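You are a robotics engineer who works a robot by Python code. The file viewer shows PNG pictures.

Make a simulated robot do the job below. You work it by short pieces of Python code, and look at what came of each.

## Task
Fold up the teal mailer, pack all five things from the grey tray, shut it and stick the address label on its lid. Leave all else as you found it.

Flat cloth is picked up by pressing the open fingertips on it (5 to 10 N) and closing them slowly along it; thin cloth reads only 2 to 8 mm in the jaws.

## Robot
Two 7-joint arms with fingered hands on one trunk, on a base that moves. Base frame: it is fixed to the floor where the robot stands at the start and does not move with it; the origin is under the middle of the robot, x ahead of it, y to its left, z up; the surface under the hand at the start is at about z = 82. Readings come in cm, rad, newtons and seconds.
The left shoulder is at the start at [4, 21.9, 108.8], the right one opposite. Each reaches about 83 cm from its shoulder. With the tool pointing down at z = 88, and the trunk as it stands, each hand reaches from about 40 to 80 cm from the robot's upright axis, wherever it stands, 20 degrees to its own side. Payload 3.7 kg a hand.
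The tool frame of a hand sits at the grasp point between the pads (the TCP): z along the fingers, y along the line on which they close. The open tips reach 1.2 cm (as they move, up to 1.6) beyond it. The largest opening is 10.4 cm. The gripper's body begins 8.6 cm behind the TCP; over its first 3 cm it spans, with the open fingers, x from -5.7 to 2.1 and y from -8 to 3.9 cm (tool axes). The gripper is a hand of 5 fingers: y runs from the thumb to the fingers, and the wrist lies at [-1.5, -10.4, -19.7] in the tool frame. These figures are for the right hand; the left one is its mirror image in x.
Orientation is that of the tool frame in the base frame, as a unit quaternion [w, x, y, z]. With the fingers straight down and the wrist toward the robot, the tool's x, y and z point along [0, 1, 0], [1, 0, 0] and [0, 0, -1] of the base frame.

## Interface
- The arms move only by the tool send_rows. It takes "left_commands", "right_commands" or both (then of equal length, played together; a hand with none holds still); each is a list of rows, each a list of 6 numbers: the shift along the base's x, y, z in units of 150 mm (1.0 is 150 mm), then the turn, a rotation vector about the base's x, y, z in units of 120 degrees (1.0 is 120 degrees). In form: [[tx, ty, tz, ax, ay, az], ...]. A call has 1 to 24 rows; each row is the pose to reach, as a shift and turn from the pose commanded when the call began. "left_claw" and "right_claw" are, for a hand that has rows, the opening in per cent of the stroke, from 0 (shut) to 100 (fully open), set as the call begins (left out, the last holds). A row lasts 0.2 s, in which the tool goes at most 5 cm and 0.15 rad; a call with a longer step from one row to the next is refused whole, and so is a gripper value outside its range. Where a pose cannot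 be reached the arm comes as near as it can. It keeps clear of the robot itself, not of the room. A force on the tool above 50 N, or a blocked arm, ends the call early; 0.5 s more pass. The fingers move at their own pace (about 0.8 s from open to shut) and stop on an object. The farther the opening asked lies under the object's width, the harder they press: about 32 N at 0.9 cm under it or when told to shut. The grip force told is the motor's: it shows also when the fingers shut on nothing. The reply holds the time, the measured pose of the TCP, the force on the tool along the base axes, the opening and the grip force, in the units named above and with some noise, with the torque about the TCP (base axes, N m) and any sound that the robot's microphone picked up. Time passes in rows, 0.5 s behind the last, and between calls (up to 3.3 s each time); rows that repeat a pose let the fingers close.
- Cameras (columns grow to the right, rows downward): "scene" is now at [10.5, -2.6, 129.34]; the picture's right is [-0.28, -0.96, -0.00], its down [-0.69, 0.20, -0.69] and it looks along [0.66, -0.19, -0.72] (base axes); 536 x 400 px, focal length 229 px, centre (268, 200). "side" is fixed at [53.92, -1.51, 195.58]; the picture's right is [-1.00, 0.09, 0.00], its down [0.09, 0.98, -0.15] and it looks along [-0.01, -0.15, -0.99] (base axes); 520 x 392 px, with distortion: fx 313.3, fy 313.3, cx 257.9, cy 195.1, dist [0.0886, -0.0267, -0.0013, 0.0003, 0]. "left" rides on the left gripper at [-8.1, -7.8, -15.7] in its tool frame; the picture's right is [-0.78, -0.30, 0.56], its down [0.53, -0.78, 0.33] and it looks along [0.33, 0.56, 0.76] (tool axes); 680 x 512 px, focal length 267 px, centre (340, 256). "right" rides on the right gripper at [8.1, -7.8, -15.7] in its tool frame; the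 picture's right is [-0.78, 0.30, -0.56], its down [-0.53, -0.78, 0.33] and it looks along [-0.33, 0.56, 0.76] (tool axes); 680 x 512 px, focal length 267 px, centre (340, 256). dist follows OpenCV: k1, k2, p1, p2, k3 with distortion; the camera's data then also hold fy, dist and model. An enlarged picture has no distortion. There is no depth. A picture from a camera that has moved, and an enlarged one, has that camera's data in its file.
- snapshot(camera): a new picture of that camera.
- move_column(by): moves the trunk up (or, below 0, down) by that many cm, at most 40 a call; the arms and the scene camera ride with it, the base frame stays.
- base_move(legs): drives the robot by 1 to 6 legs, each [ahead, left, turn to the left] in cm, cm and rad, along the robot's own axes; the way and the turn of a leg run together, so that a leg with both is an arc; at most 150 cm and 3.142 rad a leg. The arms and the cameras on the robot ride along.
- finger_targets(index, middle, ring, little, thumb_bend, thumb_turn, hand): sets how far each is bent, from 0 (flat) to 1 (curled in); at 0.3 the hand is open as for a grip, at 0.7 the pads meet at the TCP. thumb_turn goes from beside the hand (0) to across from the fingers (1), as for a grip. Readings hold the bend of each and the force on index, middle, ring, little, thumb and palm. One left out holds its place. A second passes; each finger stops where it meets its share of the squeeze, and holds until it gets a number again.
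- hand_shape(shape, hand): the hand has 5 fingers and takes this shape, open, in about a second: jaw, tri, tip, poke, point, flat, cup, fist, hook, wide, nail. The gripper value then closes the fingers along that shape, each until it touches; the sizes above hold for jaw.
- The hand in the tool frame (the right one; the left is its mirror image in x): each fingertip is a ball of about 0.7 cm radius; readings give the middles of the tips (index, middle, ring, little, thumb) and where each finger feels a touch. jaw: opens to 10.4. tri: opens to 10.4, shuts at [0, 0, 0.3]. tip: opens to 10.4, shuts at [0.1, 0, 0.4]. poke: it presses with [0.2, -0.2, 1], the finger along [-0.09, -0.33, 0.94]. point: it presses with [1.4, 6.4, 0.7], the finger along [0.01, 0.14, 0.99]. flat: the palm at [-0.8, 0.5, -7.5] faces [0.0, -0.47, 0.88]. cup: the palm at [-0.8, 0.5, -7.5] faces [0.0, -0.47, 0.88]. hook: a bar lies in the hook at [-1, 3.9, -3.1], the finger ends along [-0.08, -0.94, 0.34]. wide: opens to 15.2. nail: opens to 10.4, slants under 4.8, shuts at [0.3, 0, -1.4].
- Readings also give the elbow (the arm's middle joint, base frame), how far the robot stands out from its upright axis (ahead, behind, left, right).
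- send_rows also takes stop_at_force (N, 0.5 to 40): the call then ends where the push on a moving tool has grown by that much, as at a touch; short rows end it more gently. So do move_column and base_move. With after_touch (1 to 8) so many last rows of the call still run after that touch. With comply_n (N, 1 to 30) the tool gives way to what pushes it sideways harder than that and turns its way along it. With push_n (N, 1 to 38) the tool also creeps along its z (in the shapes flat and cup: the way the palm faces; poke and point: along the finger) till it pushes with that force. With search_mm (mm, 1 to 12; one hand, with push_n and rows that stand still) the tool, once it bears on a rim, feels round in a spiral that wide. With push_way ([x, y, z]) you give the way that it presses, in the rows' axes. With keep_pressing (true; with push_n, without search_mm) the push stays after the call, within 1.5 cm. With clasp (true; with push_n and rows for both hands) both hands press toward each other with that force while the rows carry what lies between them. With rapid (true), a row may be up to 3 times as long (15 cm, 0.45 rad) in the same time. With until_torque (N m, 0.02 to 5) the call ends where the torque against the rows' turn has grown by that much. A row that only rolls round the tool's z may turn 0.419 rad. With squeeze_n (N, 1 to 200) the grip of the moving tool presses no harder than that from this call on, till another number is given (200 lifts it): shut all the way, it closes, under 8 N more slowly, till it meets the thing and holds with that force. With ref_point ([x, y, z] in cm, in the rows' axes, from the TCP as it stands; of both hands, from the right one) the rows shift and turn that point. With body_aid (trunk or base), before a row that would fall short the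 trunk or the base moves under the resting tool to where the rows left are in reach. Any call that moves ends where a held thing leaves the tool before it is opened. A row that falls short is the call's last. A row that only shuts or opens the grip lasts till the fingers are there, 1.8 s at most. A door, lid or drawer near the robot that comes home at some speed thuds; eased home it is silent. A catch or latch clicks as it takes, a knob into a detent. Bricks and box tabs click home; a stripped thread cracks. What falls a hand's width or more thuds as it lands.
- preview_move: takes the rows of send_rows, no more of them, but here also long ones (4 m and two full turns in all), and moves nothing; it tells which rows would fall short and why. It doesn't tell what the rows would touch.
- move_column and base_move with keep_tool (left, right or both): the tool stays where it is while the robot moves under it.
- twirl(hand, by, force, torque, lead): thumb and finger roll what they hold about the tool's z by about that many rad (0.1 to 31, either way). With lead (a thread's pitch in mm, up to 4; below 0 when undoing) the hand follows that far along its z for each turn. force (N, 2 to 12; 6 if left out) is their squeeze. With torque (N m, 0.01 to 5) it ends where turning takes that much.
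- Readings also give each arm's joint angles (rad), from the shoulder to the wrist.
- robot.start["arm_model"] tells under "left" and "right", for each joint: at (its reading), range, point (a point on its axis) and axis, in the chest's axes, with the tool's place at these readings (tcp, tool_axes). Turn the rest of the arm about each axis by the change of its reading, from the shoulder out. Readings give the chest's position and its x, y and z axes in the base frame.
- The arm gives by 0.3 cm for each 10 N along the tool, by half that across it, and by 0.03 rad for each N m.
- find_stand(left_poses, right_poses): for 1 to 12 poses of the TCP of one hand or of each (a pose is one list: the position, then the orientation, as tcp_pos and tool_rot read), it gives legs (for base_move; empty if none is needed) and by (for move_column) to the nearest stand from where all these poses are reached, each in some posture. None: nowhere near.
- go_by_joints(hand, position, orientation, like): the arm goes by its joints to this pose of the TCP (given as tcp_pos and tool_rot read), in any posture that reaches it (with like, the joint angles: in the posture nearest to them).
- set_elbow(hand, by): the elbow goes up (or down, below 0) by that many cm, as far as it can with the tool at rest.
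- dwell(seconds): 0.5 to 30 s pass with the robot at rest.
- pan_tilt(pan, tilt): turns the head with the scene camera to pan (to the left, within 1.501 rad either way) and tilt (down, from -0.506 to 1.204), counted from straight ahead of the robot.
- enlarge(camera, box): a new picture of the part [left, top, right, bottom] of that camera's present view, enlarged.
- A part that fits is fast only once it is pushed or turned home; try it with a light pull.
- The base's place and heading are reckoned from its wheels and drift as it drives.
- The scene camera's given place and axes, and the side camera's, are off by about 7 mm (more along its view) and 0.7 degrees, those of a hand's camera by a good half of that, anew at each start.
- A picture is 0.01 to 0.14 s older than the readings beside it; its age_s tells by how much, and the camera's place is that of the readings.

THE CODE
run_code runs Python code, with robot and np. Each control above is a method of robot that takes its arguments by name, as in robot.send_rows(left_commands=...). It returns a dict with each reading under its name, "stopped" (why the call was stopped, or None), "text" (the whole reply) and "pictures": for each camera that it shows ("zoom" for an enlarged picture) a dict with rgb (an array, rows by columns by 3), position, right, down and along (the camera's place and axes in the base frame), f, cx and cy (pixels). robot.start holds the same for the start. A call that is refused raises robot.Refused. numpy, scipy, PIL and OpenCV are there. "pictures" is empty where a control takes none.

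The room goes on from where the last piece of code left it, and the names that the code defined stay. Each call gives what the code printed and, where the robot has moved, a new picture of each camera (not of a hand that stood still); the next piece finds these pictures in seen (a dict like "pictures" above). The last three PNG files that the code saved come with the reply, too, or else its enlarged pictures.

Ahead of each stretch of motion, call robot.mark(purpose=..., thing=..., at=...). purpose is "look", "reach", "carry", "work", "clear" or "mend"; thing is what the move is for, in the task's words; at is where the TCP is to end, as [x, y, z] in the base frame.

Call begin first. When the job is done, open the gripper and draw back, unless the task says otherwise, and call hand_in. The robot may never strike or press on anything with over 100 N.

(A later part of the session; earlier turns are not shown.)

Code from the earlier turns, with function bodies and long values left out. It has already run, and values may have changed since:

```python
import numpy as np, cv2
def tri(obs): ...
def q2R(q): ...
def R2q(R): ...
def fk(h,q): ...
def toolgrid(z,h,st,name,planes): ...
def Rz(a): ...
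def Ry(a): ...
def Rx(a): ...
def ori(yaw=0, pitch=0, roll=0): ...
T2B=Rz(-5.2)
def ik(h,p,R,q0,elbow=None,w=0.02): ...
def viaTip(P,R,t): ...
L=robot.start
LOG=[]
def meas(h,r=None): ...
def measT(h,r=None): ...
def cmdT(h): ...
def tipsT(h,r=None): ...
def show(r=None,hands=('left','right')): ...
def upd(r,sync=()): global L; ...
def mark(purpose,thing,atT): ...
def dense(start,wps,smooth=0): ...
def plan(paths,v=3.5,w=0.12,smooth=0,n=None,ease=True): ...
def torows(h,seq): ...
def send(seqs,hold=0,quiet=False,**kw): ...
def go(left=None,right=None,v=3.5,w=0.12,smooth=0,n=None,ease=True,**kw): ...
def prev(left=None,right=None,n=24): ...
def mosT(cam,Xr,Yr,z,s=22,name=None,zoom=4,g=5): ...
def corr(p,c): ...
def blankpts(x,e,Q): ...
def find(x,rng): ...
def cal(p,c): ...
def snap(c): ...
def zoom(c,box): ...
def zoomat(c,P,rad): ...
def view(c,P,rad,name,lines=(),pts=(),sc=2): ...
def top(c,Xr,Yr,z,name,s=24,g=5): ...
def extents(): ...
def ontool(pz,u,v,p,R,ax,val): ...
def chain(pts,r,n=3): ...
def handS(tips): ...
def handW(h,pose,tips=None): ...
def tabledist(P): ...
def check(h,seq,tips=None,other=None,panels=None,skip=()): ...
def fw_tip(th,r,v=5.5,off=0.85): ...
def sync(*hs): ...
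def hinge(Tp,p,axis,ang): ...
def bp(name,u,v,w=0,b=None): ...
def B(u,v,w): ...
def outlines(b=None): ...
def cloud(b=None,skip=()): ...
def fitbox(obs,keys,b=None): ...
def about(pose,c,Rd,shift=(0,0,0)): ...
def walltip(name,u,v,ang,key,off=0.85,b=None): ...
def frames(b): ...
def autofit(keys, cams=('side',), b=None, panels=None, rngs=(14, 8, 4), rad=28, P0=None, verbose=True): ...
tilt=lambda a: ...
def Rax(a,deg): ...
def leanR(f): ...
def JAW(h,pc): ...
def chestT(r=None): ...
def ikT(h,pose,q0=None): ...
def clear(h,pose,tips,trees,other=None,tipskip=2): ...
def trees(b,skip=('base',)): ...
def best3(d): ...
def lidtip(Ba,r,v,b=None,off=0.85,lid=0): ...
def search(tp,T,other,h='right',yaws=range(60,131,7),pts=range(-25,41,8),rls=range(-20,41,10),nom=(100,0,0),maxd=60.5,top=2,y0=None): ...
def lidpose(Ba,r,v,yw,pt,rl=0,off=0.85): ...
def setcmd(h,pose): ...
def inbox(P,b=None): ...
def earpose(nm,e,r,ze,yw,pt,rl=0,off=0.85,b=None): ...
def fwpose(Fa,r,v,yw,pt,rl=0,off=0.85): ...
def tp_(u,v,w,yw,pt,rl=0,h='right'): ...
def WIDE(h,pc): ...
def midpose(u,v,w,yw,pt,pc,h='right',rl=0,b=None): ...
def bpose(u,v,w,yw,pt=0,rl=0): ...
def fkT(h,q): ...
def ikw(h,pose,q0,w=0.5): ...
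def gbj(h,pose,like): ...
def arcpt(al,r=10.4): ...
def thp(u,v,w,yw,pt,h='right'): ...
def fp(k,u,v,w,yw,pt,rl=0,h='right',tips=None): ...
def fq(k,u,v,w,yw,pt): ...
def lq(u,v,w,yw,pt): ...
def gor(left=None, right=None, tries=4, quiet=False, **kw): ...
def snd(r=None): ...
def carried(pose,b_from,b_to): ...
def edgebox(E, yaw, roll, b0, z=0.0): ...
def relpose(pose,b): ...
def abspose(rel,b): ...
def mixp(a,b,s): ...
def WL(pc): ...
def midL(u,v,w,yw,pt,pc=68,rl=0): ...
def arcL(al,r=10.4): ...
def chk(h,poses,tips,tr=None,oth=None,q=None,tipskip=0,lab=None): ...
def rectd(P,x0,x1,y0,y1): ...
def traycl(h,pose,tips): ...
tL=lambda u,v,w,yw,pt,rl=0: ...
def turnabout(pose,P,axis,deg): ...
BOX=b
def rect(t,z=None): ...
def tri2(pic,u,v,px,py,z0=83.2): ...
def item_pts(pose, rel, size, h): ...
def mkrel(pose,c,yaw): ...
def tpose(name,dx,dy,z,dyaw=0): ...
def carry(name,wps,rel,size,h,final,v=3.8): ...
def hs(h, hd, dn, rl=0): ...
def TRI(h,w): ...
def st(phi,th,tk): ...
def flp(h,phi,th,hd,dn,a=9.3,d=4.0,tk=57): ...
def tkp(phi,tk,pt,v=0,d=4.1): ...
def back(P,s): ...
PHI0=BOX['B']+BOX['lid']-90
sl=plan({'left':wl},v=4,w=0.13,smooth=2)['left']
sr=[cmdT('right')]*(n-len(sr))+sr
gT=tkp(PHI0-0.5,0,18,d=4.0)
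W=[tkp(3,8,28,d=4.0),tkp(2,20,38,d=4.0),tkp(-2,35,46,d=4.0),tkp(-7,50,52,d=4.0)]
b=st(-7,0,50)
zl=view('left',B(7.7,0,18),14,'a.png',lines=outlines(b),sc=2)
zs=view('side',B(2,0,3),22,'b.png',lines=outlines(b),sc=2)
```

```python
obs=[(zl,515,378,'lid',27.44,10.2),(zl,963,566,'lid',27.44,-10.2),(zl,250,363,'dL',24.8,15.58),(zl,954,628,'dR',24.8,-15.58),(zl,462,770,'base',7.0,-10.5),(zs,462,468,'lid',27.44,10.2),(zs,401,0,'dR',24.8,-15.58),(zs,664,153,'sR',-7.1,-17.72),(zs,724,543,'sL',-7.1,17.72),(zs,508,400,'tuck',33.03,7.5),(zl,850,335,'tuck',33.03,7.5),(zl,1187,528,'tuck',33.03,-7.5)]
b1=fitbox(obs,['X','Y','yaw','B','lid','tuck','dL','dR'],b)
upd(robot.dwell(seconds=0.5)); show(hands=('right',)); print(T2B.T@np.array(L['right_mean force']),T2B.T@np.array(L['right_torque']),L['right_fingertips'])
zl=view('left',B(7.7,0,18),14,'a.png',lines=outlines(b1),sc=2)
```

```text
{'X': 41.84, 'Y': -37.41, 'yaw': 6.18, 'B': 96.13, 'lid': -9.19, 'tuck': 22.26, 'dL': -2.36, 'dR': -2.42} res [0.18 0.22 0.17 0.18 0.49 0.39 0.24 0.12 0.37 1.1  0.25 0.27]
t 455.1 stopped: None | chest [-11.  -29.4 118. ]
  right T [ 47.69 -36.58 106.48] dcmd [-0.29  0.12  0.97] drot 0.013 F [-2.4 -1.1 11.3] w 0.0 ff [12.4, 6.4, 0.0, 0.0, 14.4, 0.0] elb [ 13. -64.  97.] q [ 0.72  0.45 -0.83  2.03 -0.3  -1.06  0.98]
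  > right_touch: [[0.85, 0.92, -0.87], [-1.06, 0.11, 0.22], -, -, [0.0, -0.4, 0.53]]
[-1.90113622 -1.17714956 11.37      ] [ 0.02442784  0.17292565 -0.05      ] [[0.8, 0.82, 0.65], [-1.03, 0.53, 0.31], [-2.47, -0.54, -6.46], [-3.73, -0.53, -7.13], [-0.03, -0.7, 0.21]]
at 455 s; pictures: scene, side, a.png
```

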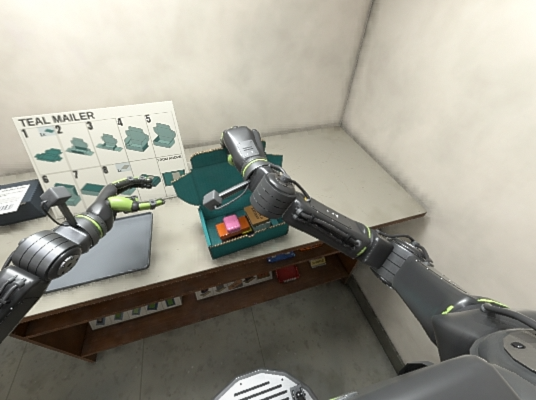

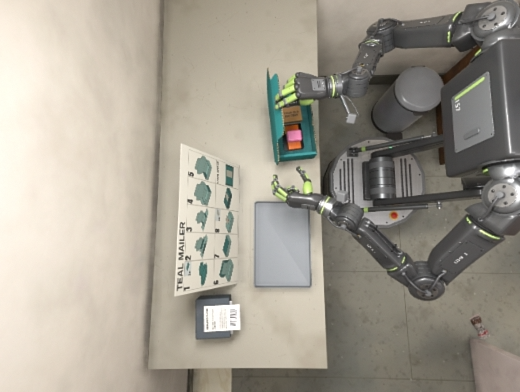

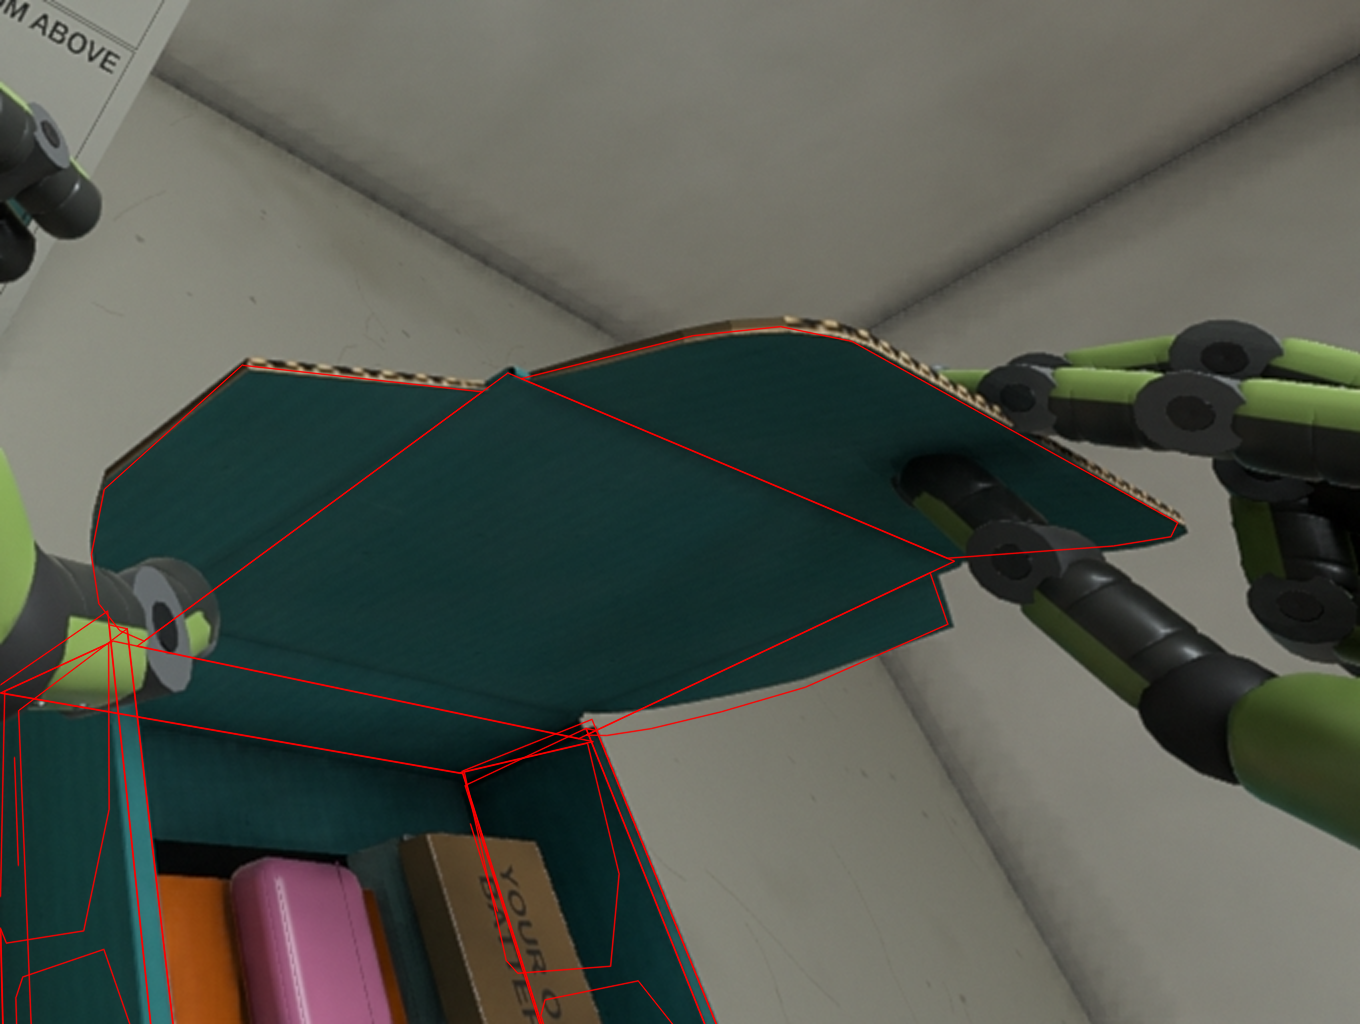

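```python
for i,r in enumerate(LOG[:158]):
    s=''
    for h in ('left','right'):
        ff=r[h+'_finger forces']
        if max(ff)>0.4:
            p,R=measT(h,r); z=R[:,2]
            s+=' | %s p%s z%s F%s T%s ff%s'%(h[0],p.round(0).astype(int).tolist(),z.round(1).tolist(),(T2B.T@np.array(r[h+'_ft_force'])).round(1).tolist(),(T2B.T@np.array(r[h+'_torque'])).round(2).tolist(),np.round(ff[:5]).astype(int).tolist())
    if s and i<100: print(i,r['time_s'],s.replace(', ',','))
```

```text
-0.3] T[0.01,-0.08,-0.02] ff[12,6,0,0,17]
35 82.3  | r p[28,-40,86] z[-0.0,0.0,-1.0] F[0.3,0.1,0.1] T[-0.03,-0.03,0.03] ff[12,6,1,0,19]
37 91.2  | r p[31,-45,83] z[0.0,0.0,-1.0] F[-0.0,-1.0,2.8] T[0.08,-0.12,0.0] ff[0,2,0,0,0]
38 93.3  | r p[30,-45,83] z[0.5,0.0,-0.9] F[-3.0,-2.1,7.3] T[-0.19,0.05,0.0] ff[0,3,0,0,5]
39 100.7  | r p[30,-44,83] z[0.5,0.0,-0.9] F[-3.2,0.6,7.2] T[-0.02,-0.02,-0.04] ff[0,3,0,0,4]
40 103.4  | l p[48,-29,81] z[0.0,-0.1,-1.0] F[3.1,1.8,-6.1] T[0.29,0.16,0.2] ff[7,0,0,0,0] | r p[31,-44,84] z[0.0,0.1,-1.0] F[-12.5,-6.9,22.1] T[0.92,-0.78,0.28] ff[0,24,0,0,0]
41 104.3  | l p[47,-29,81] z[-0.0,-0.1,-1.0] F[3.1,3.4,-7.8] T[0.27,0.11,0.14] ff[8,0,0,0,0] | r p[31,-44,84] z[0.0,0.1,-1.0] F[-8.3,-6.3,21.2] T[1.04,-0.94,0.12] ff[0,22,0,0,0]
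42 106.6  | l p[46,-28,85] z[0.0,-0.0,-1.0] F[6.2,7.9,-6.4] T[-0.05,0.13,0.46] ff[19,0,0,0,0] | r p[32,-44,84] z[0.0,0.1,-1.0] F[-2.8,-3.2,25.1] T[1.16,-1.07,0.03] ff[0,26,0,0,0]
43 108.8  | l p[46,-29,84] z[-0.0,-0.1,-1.0] F[5.3,-1.2,1.2] T[-0.01,0.19,0.43] ff[6,0,0,0,0] | r p[32,-44,83] z[0.0,0.0,-1.0] F[-1.3,0.4,25.0] T[0.33,-0.41,-0.1] ff[0,17,0,0,9]
44 112.3  | l p[45,-28,85] z[0.0,0.1,-1.0] F[12.1,1.0,7.3] T[-0.73,0.59,1.14] ff[14,0,0,0,0] | r p[31,-44,83] z[0.3,-0.1,-0.9] F[-3.6,-0.5,23.5] T[1.07,-0.43,0.22] ff[19,1,0,0,3]
45 113.5  | l p[44,-28,85] z[0.0,0.0,-1.0] F[4.4,0.1,1.4] T[-0.14,0.19,0.41] ff[5,0,0,0,0] | r p[31,-43,84] z[0.3,-0.1,-0.9] F[-3.6,-0.3,7.8] T[0.37,-0.08,0.14] ff[8,0,0,0,0]
51 130.5  | l p[44,-24,83] z[0.0,-0.0,-1.0] F[-3.0,1.9,25.5] T[-0.1,-0.37,0.07] ff[0,18,0,0,8]
52 134.0  | l p[43,-24,83] z[0.0,-0.0,-1.0] F[-2.0,1.6,26.2] T[-0.19,-0.2,-0.03] ff[11,6,0,0,10] | r p[39,-59,89] z[0.0,-0.1,-1.0] F[1.1,-0.6,0.9] T[0.17,0.07,-0.23] ff[3,0,0,0,0]
53 135.5  | l p[44,-24,83] z[0.0,-0.0,-1.0] F[-1.4,0.5,27.6] T[-0.05,-0.07,0.0] ff[8,7,0,0,12] | r p[33,-58,87] z[-0.0,-0.2,-1.0] F[4.2,-1.6,10.8] T[1.07,-0.13,-0.39] ff[11,0,0,0,0]
54 138.8  | l p[44,-24,83] z[0.0,0.0,-1.0] F[1.7,-1.3,26.7] T[0.16,0.18,-0.02] ff[2,10,0,0,16] | r p[33,-58,86] z[-0.0,-0.2,-1.0] F[-2.8,0.5,11.4] T[1.13,-0.16,0.24] ff[10,0,0,0,0]
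55 142.1  | l p[43,-24,83] z[0.0,0.0,-1.0] F[2.3,-1.1,26.1] T[0.15,0.24,-0.05] ff[3,8,0,0,16] | r p[34,-57,87] z[-0.2,-0.3,-0.9] F[-3.0,-5.0,22.8] T[2.32,-0.09,0.26] ff[22,0,0,0,0]
56 147.4  | l p[43,-24,83] z[0.0,-0.0,-1.0] F[0.3,-0.9,28.5] T[0.16,0.11,-0.06] ff[3,10,0,0,16]
57 151.8  | l p[43,-24,83] z[0.0,0.0,-1.0] F[-1.1,1.4,27.7] T[-0.0,0.05,-0.05] ff[7,7,0,0,14]
58 156.6  | l p[44,-24,83] z[0.0,0.0,-1.0] F[0.1,0.2,27.9] T[0.02,0.02,-0.05] ff[7,7,0,0,14]
59 159.0  | l p[44,-24,83] z[0.0,0.0,-1.0] F[0.0,-1.5,28.1] T[0.09,0.18,-0.02] ff[6,6,0,0,15] | r p[24,-43,88] z[-0.3,-0.1,-0.9] F[-3.7,1.5,-0.5] T[0.01,0.03,0.32] ff[4,0,0,0,0]
60 160.9  | l p[44,-24,83] z[0.0,-0.0,-1.0] F[1.2,-1.4,28.1] T[0.17,0.23,-0.01] ff[3,8,0,0,17] | r p[26,-42,87] z[-0.5,-0.1,-0.9] F[0.1,-0.3,8.2] T[-0.03,-0.29,0.0] ff[0,8,0,0,0]
61 163.3  | l p[44,-24,83] z[0.0,-0.0,-1.0] F[-0.7,0.4,28.5] T[0.07,0.06,0.02] ff[3,11,0,0,15]
62 167.2  | l p[44,-24,83] z[0.0,-0.0,-1.0] F[3.1,1.0,27.2] T[0.22,0.39,0.3] ff[3,7,0,0,18] | r p[24,-39,86] z[-0.3,0.0,-0.9] F[-8.7,-0.9,7.0] T[-0.02,-0.76,-0.15] ff[10,0,0,0,0]
63 169.6  | l p[44,-24,83] z[0.0,0.0,-1.0] F[4.5,-0.4,27.6] T[0.28,0.31,0.2] ff[0,10,0,0,18] | r p[26,-40,87] z[-0.4,0.0,-0.9] F[-8.5,-0.2,19.3] T[0.15,-1.92,0.03] ff[23,0,0,0,0]
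64 173.2  | l p[44,-24,83] z[0.0,0.0,-1.0] F[3.3,0.4,28.2] T[0.23,0.34,0.17] ff[0,10,0,0,18] | r p[26,-40,86] z[-0.4,0.0,-0.9] F[-3.8,-3.0,16.7] T[0.16,-1.8,-0.28] ff[21,0,0,0,0]
65 176.6  | l p[43,-24,83] z[0.0,0.0,-1.0] F[3.2,-0.2,28.7] T[0.21,0.3,0.2] ff[0,11,0,0,18]
66 181.7  | l p[43,-24,83] z[0.0,0.0,-1.0] F[3.2,-0.3,29.5] T[0.16,0.18,0.15] ff[0,12,0,0,17] | r p[32,-60,83] z[-0.0,-0.1,-1.0] F[-0.0,0.1,-0.5] T[0.03,-0.01,-0.05] ff[0,0,0,0,0]
72 197.0  | l p[38,-40,83] z[0.0,-0.0,-1.0] F[-2.7,5.3,25.5] T[0.17,-0.03,-0.06] ff[0,13,0,0,12]
73 199.5  | l p[38,-40,83] z[0.0,-0.0,-1.0] F[-2.5,7.3,26.8] T[0.14,-0.05,0.14] ff[0,13,0,0,13]
74 200.8  | l p[38,-40,83] z[0.0,-0.0,-1.0] F[-1.8,4.9,25.7] T[0.35,-0.04,0.24] ff[0,11,0,0,16]
75 203.2  | l p[38,-40,83] z[0.0,-0.0,-1.0] F[-0.7,2.3,26.4] T[0.05,-0.08,0.05] ff[0,14,0,0,13]
76 206.3  | l p[38,-40,83] z[0.0,-0.0,-1.0] F[-1.7,1.1,27.0] T[0.31,0.02,-0.06] ff[0,12,0,0,16] | r p[32,-60,82] z[0.0,-0.0,-1.0] F[0.1,-0.4,0.0] T[-0.03,0.01,-0.01] ff[0,0,0,0,0]
77 209.3  | l p[38,-40,83] z[0.0,-0.0,-1.0] F[0.0,1.0,26.6] T[0.3,-0.06,-0.06] ff[0,11,0,0,15]
78 211.8  | l p[38,-40,83] z[0.0,-0.0,-1.0] F[1.4,1.9,25.2] T[0.3,-0.06,-0.1] ff[0,11,0,0,14] | r p[24,-65,75] z[0.7,0.5,-0.6] F[0.1,0.4,0.1] T[-0.02,0.01,-0.01] ff[0,0,0,0,0]
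79 214.9  | l p[38,-40,83] z[0.0,-0.0,-1.0] F[-1.1,1.6,25.0] T[0.14,-0.06,-0.09] ff[0,12,0,0,13] | r p[34,-57,89] z[0.1,0.6,-0.8] F[0.0,-2.6,1.0] T[0.13,-0.04,-0.03] ff[0,3,0,0,0]
80 216.3  | l p[38,-40,83] z[0.0,-0.0,-1.0] F[-0.8,1.8,26.3] T[0.32,-0.0,-0.1] ff[0,11,0,0,16] | r p[34,-57,89] z[0.1,0.6,-0.8] F[-0.3,-0.9,2.1] T[0.16,-0.11,0.02] ff[0,2,0,0,0]
81 218.1  | l p[38,-40,83] z[0.0,-0.0,-1.0] F[-0.7,2.1,27.1] T[0.11,-0.07,-0.14] ff[0,13,0,0,14] | r p[35,-55,86] z[0.1,0.3,-0.9] F[-1.3,-1.5,2.2] T[0.11,-0.01,0.01] ff[0,2,0,0,2]
82 218.9  | l p[38,-40,83] z[0.0,-0.0,-1.0] F[0.7,0.5,25.5] T[0.26,-0.02,-0.1] ff[0,11,0,0,15] | r p[35,-56,85] z[0.1,0.3,-0.9] F[-0.1,-1.1,6.5] T[0.26,-0.1,0.01] ff[1,4,0,0,2]
83 220.2  | l p[38,-40,83] z[0.0,-0.0,-1.0] F[0.6,0.5,26.5] T[0.2,-0.04,-0.03] ff[0,11,0,0,15] | r p[35,-55,85] z[0.1,0.3,-0.9] F[-0.6,5.2,10.7] T[-0.07,-0.36,0.68] ff[0,0,6,8,8]
84 222.7  | r p[35,-55,85] z[0.1,0.3,-0.9] F[0.2,3.1,10.5] T[0.04,-0.46,0.23] ff[0,0,6,8,5]
85 223.8  | l p[33,-41,86] z[-0.3,0.3,-0.9] F[1.1,2.4,13.6] T[-0.36,-0.37,0.06] ff[9,4,0,0,0] | r p[35,-55,85] z[0.1,0.3,-0.9] F[0.3,2.4,10.0] T[0.04,-0.43,0.2] ff[0,0,6,7,5]
86 224.8  | l p[33,-41,86] z[-0.3,0.3,-0.9] F[-0.5,1.4,12.7] T[-0.35,-0.31,0.02] ff[8,5,0,0,0] | r p[35,-55,85] z[0.1,0.3,-0.9] F[1.6,2.1,10.2] T[0.05,-0.41,0.22] ff[0,0,5,7,5]
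87 226.1  | l p[33,-40,86] z[-0.3,0.3,-0.9] F[-4.9,13.9,15.9] T[-0.9,-0.8,-0.02] ff[16,4,0,0,17] | r p[35,-56,85] z[0.1,0.3,-1.0] F[2.4,-5.5,8.4] T[-0.02,-0.21,0.05] ff[0,0,4,4,8]
88 227.4  | l p[33,-41,86] z[-0.3,0.3,-0.9] F[-3.6,7.3,14.9] T[-0.79,-0.87,-0.01] ff[12,6,0,0,13] | r p[35,-56,85] z[0.1,0.3,-1.0] F[-0.3,-2.1,1.3] T[0.03,-0.01,-0.04] ff[1,0,0,0,3]
89 228.9  | l p[34,-41,86] z[-0.3,0.3,-0.9] F[0.2,1.3,1.9] T[-0.07,-0.2,0.01] ff[2,4,0,0,4] | r p[35,-56,86] z[0.2,0.4,-0.9] F[0.1,-0.4,1.1] T[0.05,0.01,-0.03] ff[0,1,0,0,1]
90 231.1  | l p[33,-41,86] z[-0.3,0.3,-0.9] F[-1.3,0.5,0.3] T[-0.09,-0.14,-0.02] ff[3,3,0,0,3] | r p[36,-56,85] z[0.2,0.3,-1.0] F[-0.4,-0.5,1.0] T[0.02,-0.04,0.05] ff[1,0,0,0,0]
91 232.2  | l p[33,-41,86] z[-0.3,0.3,-0.9] F[0.7,-1.3,0.6] T[-0.07,-0.19,-0.05] ff[4,3,0,0,3] | r p[36,-56,85] z[0.2,0.3,-0.9] F[-0.3,3.2,2.3] T[-0.06,0.02,0.15] ff[0,0,5,0,3]
92 236.1  | l p[33,-41,86] z[-0.3,0.3,-0.9] F[0.2,-0.6,6.7] T[-0.25,-0.3,0.01] ff[3,6,0,0,3]
93 237.8  | l p[33,-41,86] z[-0.3,0.3,-0.9] F[-1.5,1.5,7.2] T[-0.26,-0.34,-0.09] ff[2,6,0,0,4] | r p[40,-65,93] z[-0.0,-0.1,-1.0] F[1.9,-1.4,0.6] T[0.01,0.01,-0.15] ff[3,0,0,0,0]
94 239.6  | l p[33,-41,86] z[-0.3,0.3,-0.9] F[-1.3,0.1,6.4] T[-0.24,-0.32,-0.07] ff[3,6,0,0,4]
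95 241.8  | l p[33,-41,86] z[-0.3,0.3,-0.9] F[-1.5,1.7,6.4] T[-0.28,-0.33,-0.05] ff[3,6,0,0,5]
96 244.4  | l p[33,-41,86] z[-0.3,0.3,-0.9] F[-0.8,0.1,6.8] T[-0.25,-0.34,-0.06] ff[3,6,0,0,4] | r p[35,-57,90] z[0.3,0.4,-0.9] F[-0.5,-0.7,0.1] T[-0.01,0.04,0.04] ff[0,0,0,0,1]
97 245.5  | l p[33,-41,86] z[-0.3,0.3,-0.9] F[-1.3,-0.2,7.2] T[-0.29,-0.35,-0.02] ff[3,6,0,0,4] | r p[35,-57,90] z[0.3,0.4,-0.9] F[-0.1,-0.9,1.3] T[-0.04,-0.01,0.05] ff[2,0,1,1,4]
98 246.8  | l p[33,-41,86] z[-0.3,0.3,-0.9] F[-0.5,0.1,7.5] T[-0.29,-0.36,-0.07] ff[3,6,0,0,4] | r p[35,-57,90] z[0.3,0.4,-0.9] F[-0.7,-0.8,-0.1] T[-0.02,0.02,0.02] ff[0,0,0,0,1]
99 248.0  | l p[33,-41,86] z[-0.3,0.3,-0.9] F[-0.9,0.8,6.2] T[-0.22,-0.34,-0.06] ff[3,6,0,0,4]
at 455 s; pictures: none, as the robot has not moved
```

```python
for i,r in enumerate(LOG[:36]):
    s=''
    for h in ('left','right'):
        ff=r[h+'_finger forces']
        if max(ff)>0.4:
            p,R=measT(h,r); z=R[:,2]
            s+=' | %s p%s z%s F%s T%s ff%s'%(h[0],p.round(0).astype(int).tolist(),z.round(1).tolist(),(T2B.T@np.array(r[h+'_ft_force'])).round(1).tolist(),(T2B.T@np.array(r[h+'_torque'])).round(2).tolist(),np.round(ff[:5]).astype(int).tolist())
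    if s: print(i,r['time_s'],s.replace(', ',','))
```

```text
5 17.6  | r p[43,-55,83] z[0.0,0.0,-1.0] F[0.6,-0.2,0.6] T[0.01,-0.03,0.01] ff[0,1,0,0,0]
6 20.1  | r p[31,-41,83] z[0.0,0.0,-1.0] F[-0.5,-3.8,7.8] T[0.19,-0.16,-0.04] ff[7,1,0,0,0]
7 22.0  | r p[41,-53,84] z[-0.0,-0.0,-1.0] F[-0.6,-0.6,2.6] T[0.12,-0.07,0.04] ff[0,3,0,0,0]
8 23.2  | r p[41,-53,83] z[0.0,0.0,-1.0] F[-2.9,-0.3,7.6] T[0.31,-0.22,0.07] ff[0,7,0,0,0]
11 28.9  | r p[39,-51,81] z[0.0,0.0,-1.0] F[0.6,-3.0,7.0] T[0.2,-0.09,-0.11] ff[0,5,0,0,2]
12 32.3  | r p[44,-53,82] z[-0.0,0.0,-1.0] F[-0.7,-1.1,5.1] T[0.37,-0.2,-0.01] ff[0,5,0,0,0]
13 36.2  | l p[30,-42,84] z[-0.0,-0.0,-1.0] F[-2.9,0.0,-1.8] T[0.01,-0.03,-0.18] ff[3,0,0,0,0] | r p[45,-53,82] z[-0.0,0.0,-1.0] F[0.5,-0.1,5.0] T[0.31,-0.12,-0.1] ff[0,4,0,0,1]
14 38.9  | l p[30,-42,84] z[-0.0,-0.0,-1.0] F[-2.4,-0.5,-2.2] T[0.15,0.05,-0.23] ff[3,0,0,0,0] | r p[47,-54,81] z[0.0,0.0,-1.0] F[0.0,-1.3,16.5] T[0.28,-0.16,-0.41] ff[0,10,0,0,7]
15 41.8  | l p[35,-43,85] z[0.0,-0.0,-1.0] F[-1.2,-2.9,6.4] T[-0.3,-0.6,-0.22] ff[6,0,0,0,0] | r p[47,-54,81] z[0.0,0.0,-1.0] F[2.4,-0.7,17.2] T[0.22,-0.09,-0.15] ff[0,10,0,0,7]
16 43.8  | r p[47,-54,81] z[0.0,0.0,-1.0] F[2.6,-1.6,17.1] T[0.29,-0.08,-0.05] ff[0,10,0,0,7]
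17 45.1  | r p[49,-54,81] z[0.0,0.0,-1.0] F[-4.9,0.8,14.4] T[0.21,-0.11,0.05] ff[0,8,0,0,5]
18 46.2  | r p[49,-54,81] z[0.0,0.0,-1.0] F[-5.2,-1.4,14.9] T[0.22,-0.17,-0.03] ff[0,9,0,0,6]
19 49.5  | l p[36,-42,85] z[-0.1,0.1,-1.0] F[-7.0,2.4,4.5] T[-0.3,-0.47,-0.21] ff[8,0,0,0,0] | r p[49,-54,82] z[0.0,0.0,-1.0] F[0.3,-0.4,15.4] T[0.25,-0.1,-0.13] ff[0,9,0,0,6]
20 52.0  | r p[49,-54,81] z[0.0,0.0,-1.0] F[0.3,0.7,16.1] T[0.26,-0.15,-0.13] ff[0,10,0,0,7]
21 52.9  | r p[49,-54,81] z[0.0,0.0,-1.0] F[-0.9,-0.4,16.8] T[0.28,-0.19,-0.08] ff[0,10,0,0,7]
24 60.7  | r p[39,-52,86] z[0.2,-0.0,-1.0] F[0.1,0.9,4.1] T[-0.01,-0.02,0.05] ff[16,4,4,0,22]
25 62.9  | r p[33,-42,101] z[-0.2,-0.0,-1.0] F[-0.0,1.1,-0.4] T[0.01,-0.01,0.0] ff[13,4,1,0,18]
26 65.5  | r p[33,-44,101] z[-0.2,-0.0,-1.0] F[-0.2,-0.0,-0.7] T[0.05,-0.01,0.04] ff[14,4,3,0,21]
27 67.2  | l p[51,-23,81] z[-0.0,-0.0,-1.0] F[2.1,2.3,0.2] T[-0.12,0.15,0.06] ff[3,0,0,0,0] | r p[33,-42,101] z[-0.2,-0.0,-1.0] F[-2.5,-1.2,0.6] T[-0.05,0.06,0.02] ff[14,4,3,0,23]
28 68.4  | r p[31,-41,99] z[-0.2,-0.0,-1.0] F[-0.1,0.6,-0.7] T[-0.01,-0.02,-0.06] ff[15,4,3,0,21]
29 71.3  | l p[51,-25,82] z[0.0,-0.0,-1.0] F[-0.9,0.2,-0.8] T[0.04,0.03,0.0] ff[1,0,0,0,0] | r p[28,-42,86] z[0.0,0.0,-1.0] F[0.1,-0.5,0.9] T[0.03,-0.11,-0.13] ff[18,2,1,0,20]
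30 72.8  | r p[29,-45,86] z[0.0,0.0,-1.0] F[-0.1,1.1,-0.6] T[-0.04,0.01,0.0] ff[15,3,4,0,21]
31 75.0  | r p[33,-41,83] z[0.1,-0.0,-1.0] F[-0.8,-0.1,1.5] T[-0.03,-0.04,-0.01] ff[0,1,0,0,1]
33 79.8  | r p[30,-40,86] z[0.0,0.0,-1.0] F[0.8,0.6,-0.4] T[-0.05,-0.01,0.07] ff[8,5,3,0,16]
34 81.3  | r p[27,-39,86] z[0.0,0.0,-1.0] F[-0.3,-0.1,-0.3] T[0.01,-0.08,-0.02] ff[12,6,0,0,17]
35 82.3  | r p[28,-40,86] z[-0.0,0.0,-1.0] F[0.3,0.1,0.1] T[-0.03,-0.03,0.03] ff[12,6,1,0,19]
at 455 s; pictures: none, as the robot has not moved
```

```python
def tuck_torque(b):
    p,R=measT('right'); F=-(T2B.T@np.array(L.get('right_mean force',L['right_ft_force']))); T=-(T2B.T@np.array(L['right_torque']))*100; ax=-Rz(b['yaw'])[:,1]
    return [round(float((T+np.cross(p-bp('lid',u,0,0,b),F))@ax),1) for u in (27.44,13.46)]
BOX.update(X=41.75,Y=-37.5,yaw=7.0)
W=[tkp(-9,62,58,d=4.0),tkp(-13,78,66,d=4.0)]
gor(right=W,v=0.6,w=0.08,quiet=True,hold=2); show(hands=('right',))
b=st(-11,0,70); b.update(dL=-3,dR=0); print(tuck_torque(b),L['right_mean force'])
zl=view('left',B(7.7,0,18),14,'a.png',lines=outlines(b),sc=2)
zs=view('side',B(2,0,3),22,'b.png',lines=outlines(b),sc=2)
```

```text
t 456.5 stopped: None | chest [-11.1 -29.2 118. ]
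  right T [ 48.48 -36.75 104.51] dcmd [-0.11 -0.09  0.56] drot 0.010 F [-1.5 -1.2  7.9] w 0.0 ff [9.3, 6.6, 0.0, 0.0, 10.5, 0.0] elb [  9. -63.  93.] q [ 0.55  0.42 -0.81  1.92 -0.81 -0.79  1.27]
  > right_touch: [[1.15, 0.04, 0.35], [-0.94, 0.08, 0.34], -, -, [0.05, -0.36, 0.31]]
  > right joints allow a turn about the tool's z of: [1.047, -2.094]
[19.7, -20.0] [-1.39, -1.25, 7.56]
at 457 s; pictures: scene, right, side, a.png, b.png
```

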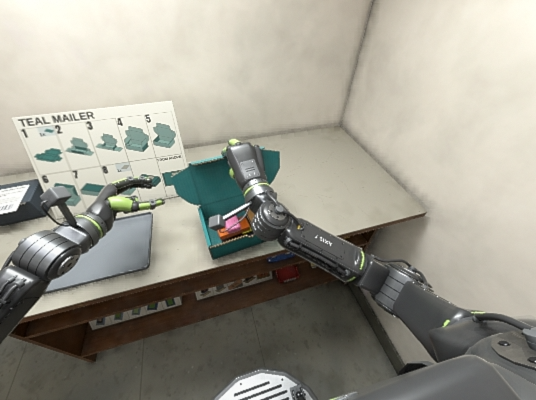

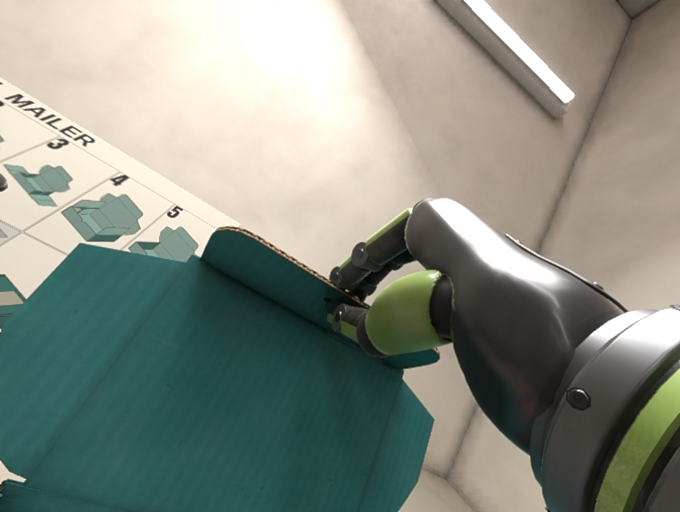

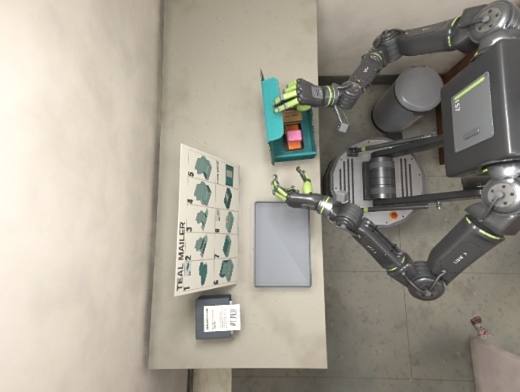

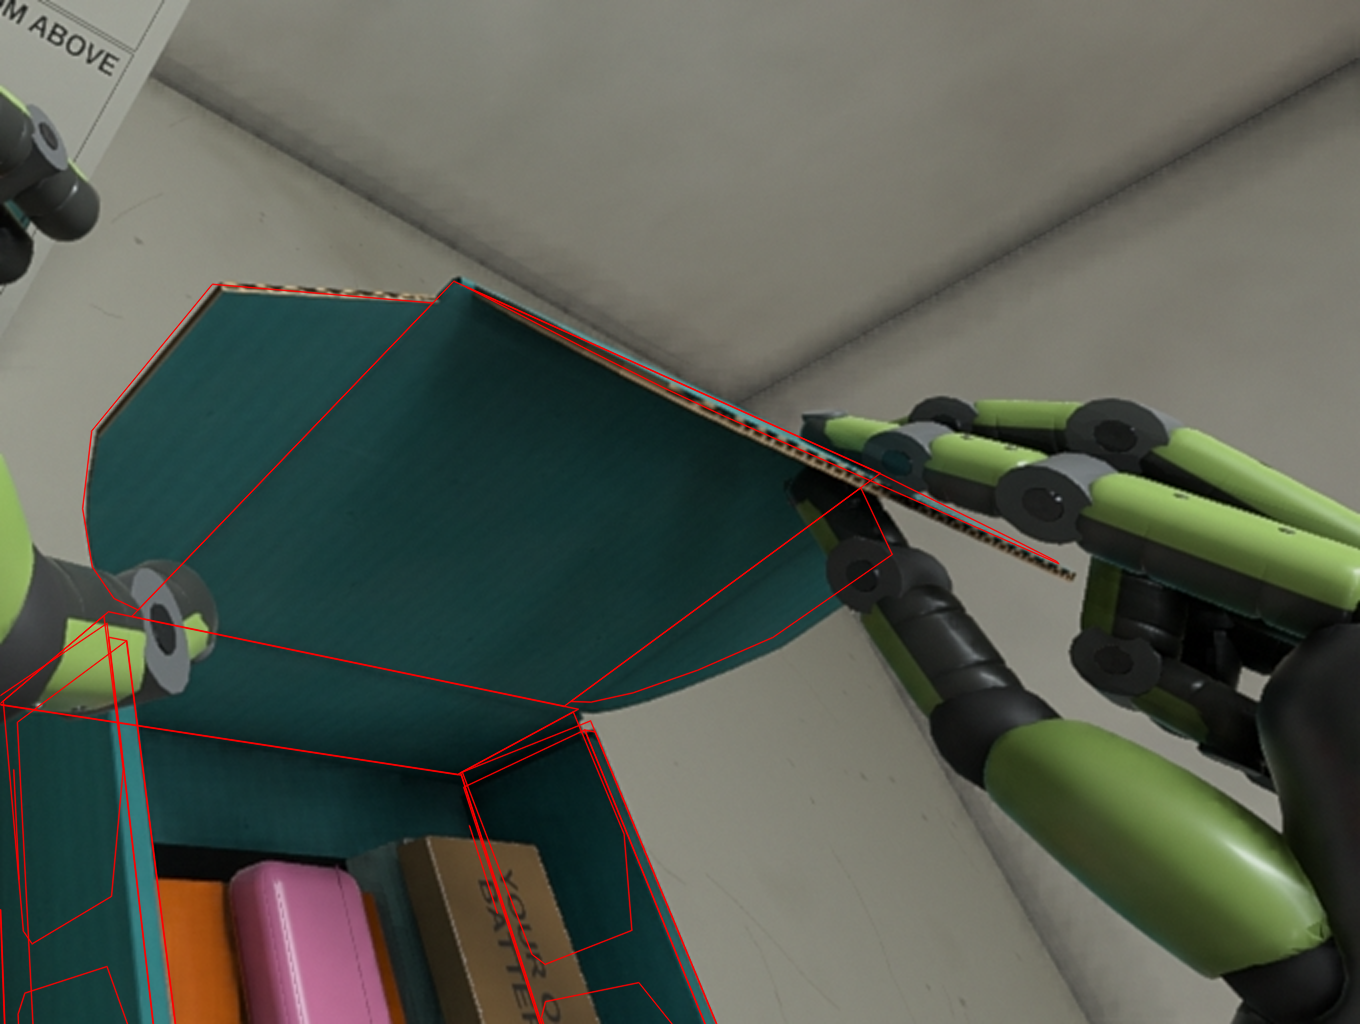

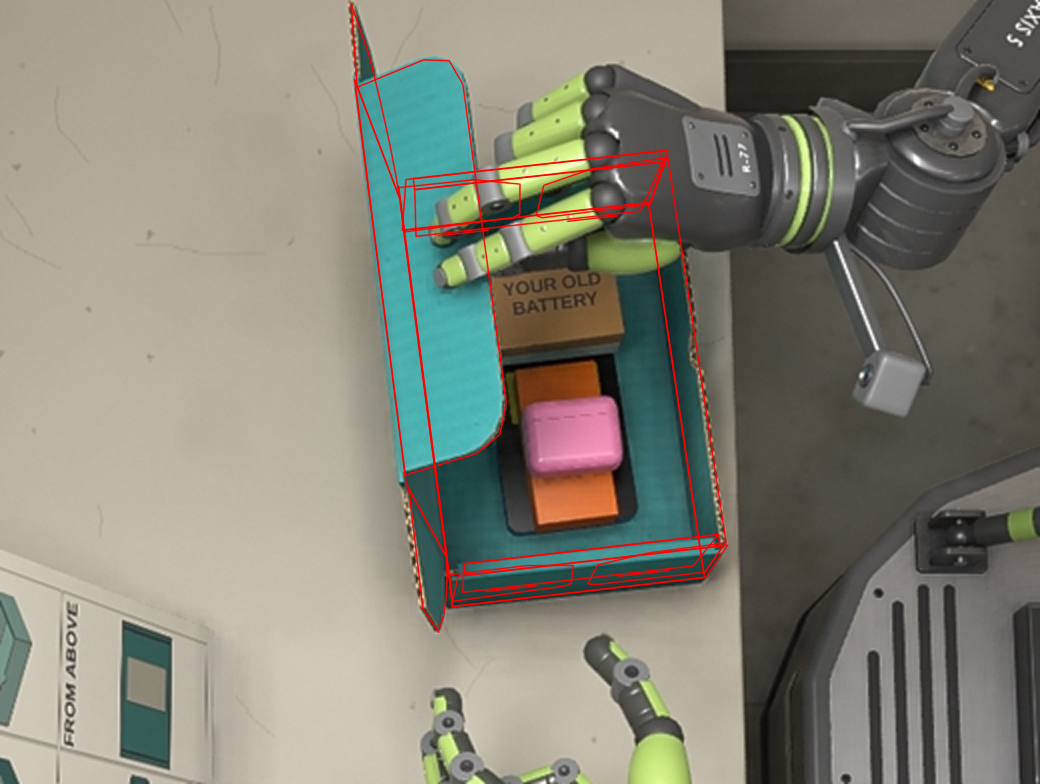

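```python
q=None
for phi,tk,pt in [(-9,85,72),(-6,100,80),(-4,112,86),(-3,124,90),(-3,124,94)]:
    P=tkp(phi,tk,pt,d=3.9); q,e,pts,mg=ikT('right',P,q); tr=trees(st(phi,0,tk),('base','tuck'))
    c=clear('right',P,None,tr,handW('left',measT('left')),0); print(phi,tk,pt,P[0].round(1),best3(c),'e %.2f mg %.2f'%(e,mg),q.round(1),pts[3].round(0),pts[4].round(0),pts[5].round(0))
W=[tkp(-9,85,72,d=3.9),tkp(-6,100,80,d=3.9),tkp(-4,112,86,d=3.9),tkp(-3,124,90,d=3.9)]
sr=plan({'right':W},v=0.7,w=0.08)['right']; print(len(sr)); print(robot.preview_move(right_commands=torows('right',sr))['text'])
```

```text
-9 85 72 [ 47.5 -36.8 103.4] lid 3.2, F 8.7, dL 9.2 e 0.00 mg 0.64 [ 0.5  0.4 -0.8  1.9 -1.1 -0.7  1.5] [  7. -62.  92.] [ 14. -56.  93.] [ 26. -41. 100.]
-6 100 80 [ 46.6 -36.9 102.2] lid 3.1, F 5.9, sL 7.8 e 0.00 mg 0.73 [ 0.5  0.4 -0.9  1.8 -1.4 -0.8  1.8] [  7. -63.  92.] [ 14. -56.  92.] [ 26. -41.  95.]
-4 112 86 [ 46.3 -36.9 101.3] lid 2.9, F 3.8, sL 5.6 e 0.00 mg 0.83 [ 0.6  0.5 -1.1  1.7 -1.6 -1.   2. ] [  9. -64.  94.] [ 15. -57.  93.] [ 26. -41.  92.]
-3 124 90 [ 46.4 -36.9 100.4] F 2.4, lid 2.5, table 3.4 e 0.00 mg 0.86 [ 0.6  0.5 -1.2  1.6 -1.6 -1.1  2.1] [ 10. -64.  95.] [ 16. -57.  92.] [ 27. -41.  90.]
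-3 124 94 [ 46.4 -36.9 100.4] F 1.3, table 1.9, lid 2.4 e 0.00 mg 0.78 [ 0.6  0.5 -1.2  1.5 -1.7 -1.2  2.2] [ 11. -64.  95.] [ 17. -57.  92.] [ 28. -41.  89.]
8
every row is in reach
right fingertips at the last pose, as now bent (base frame): [[43.2, -39.9, 100.8], [43.2, -41.9, 100.9], [36.5, -43.7, 100.0], [35.9, -44.9, 100.0], [43.2, -40.9, 99.7]]
at 457 s; pictures: scene, side
```

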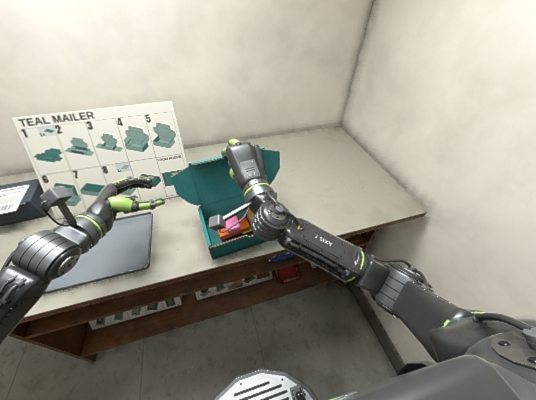

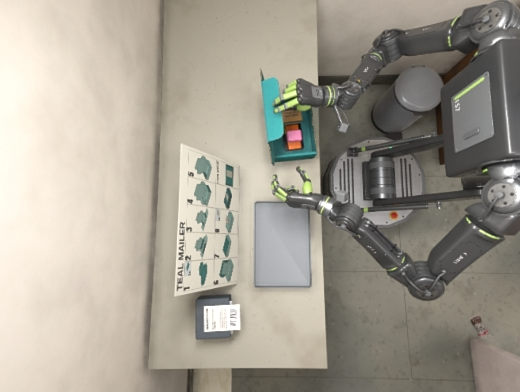

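```python
gor(right=W,v=0.7,w=0.08,quiet=True,hold=2); show(hands=('right',))
b=st(-3,0,118); b.update(dL=-3,dR=0); print(tuck_torque(b),L['right_mean force'])
zl=view('left',B(7.7,0,18),14,'a.png',lines=outlines(b),sc=2)
zs=view('side',B(2,0,3),22,'b.png',lines=outlines(b),sc=2)
```

```text
t 458.6 stopped: None | chest [-11.2 -29.2 118. ]
  right T [ 46.18 -36.97 101.1 ] dcmd [-0.27 -0.04  0.65] drot 0.018 F [-1.5 -0.2  8.5] w 0.0 ff [9.1, 10.7, 0.1, 0.0, 11.7, 0.1] elb [  6. -62.  91.] q [ 0.43  0.38 -0.9   1.61 -1.87 -0.9   2.18]
  > right_touch: [[0.99, -0.14, 0.57], [-0.61, 0.17, 0.89], -, -, [0.04, -0.64, -0.06]]
  > right joints allow a turn about the tool's z of: [1.396, -4.887]
[12.5, 2.0] [-0.31, -0.45, 8.1]
at 459 s; pictures: scene, right, side, a.png, b.png
```

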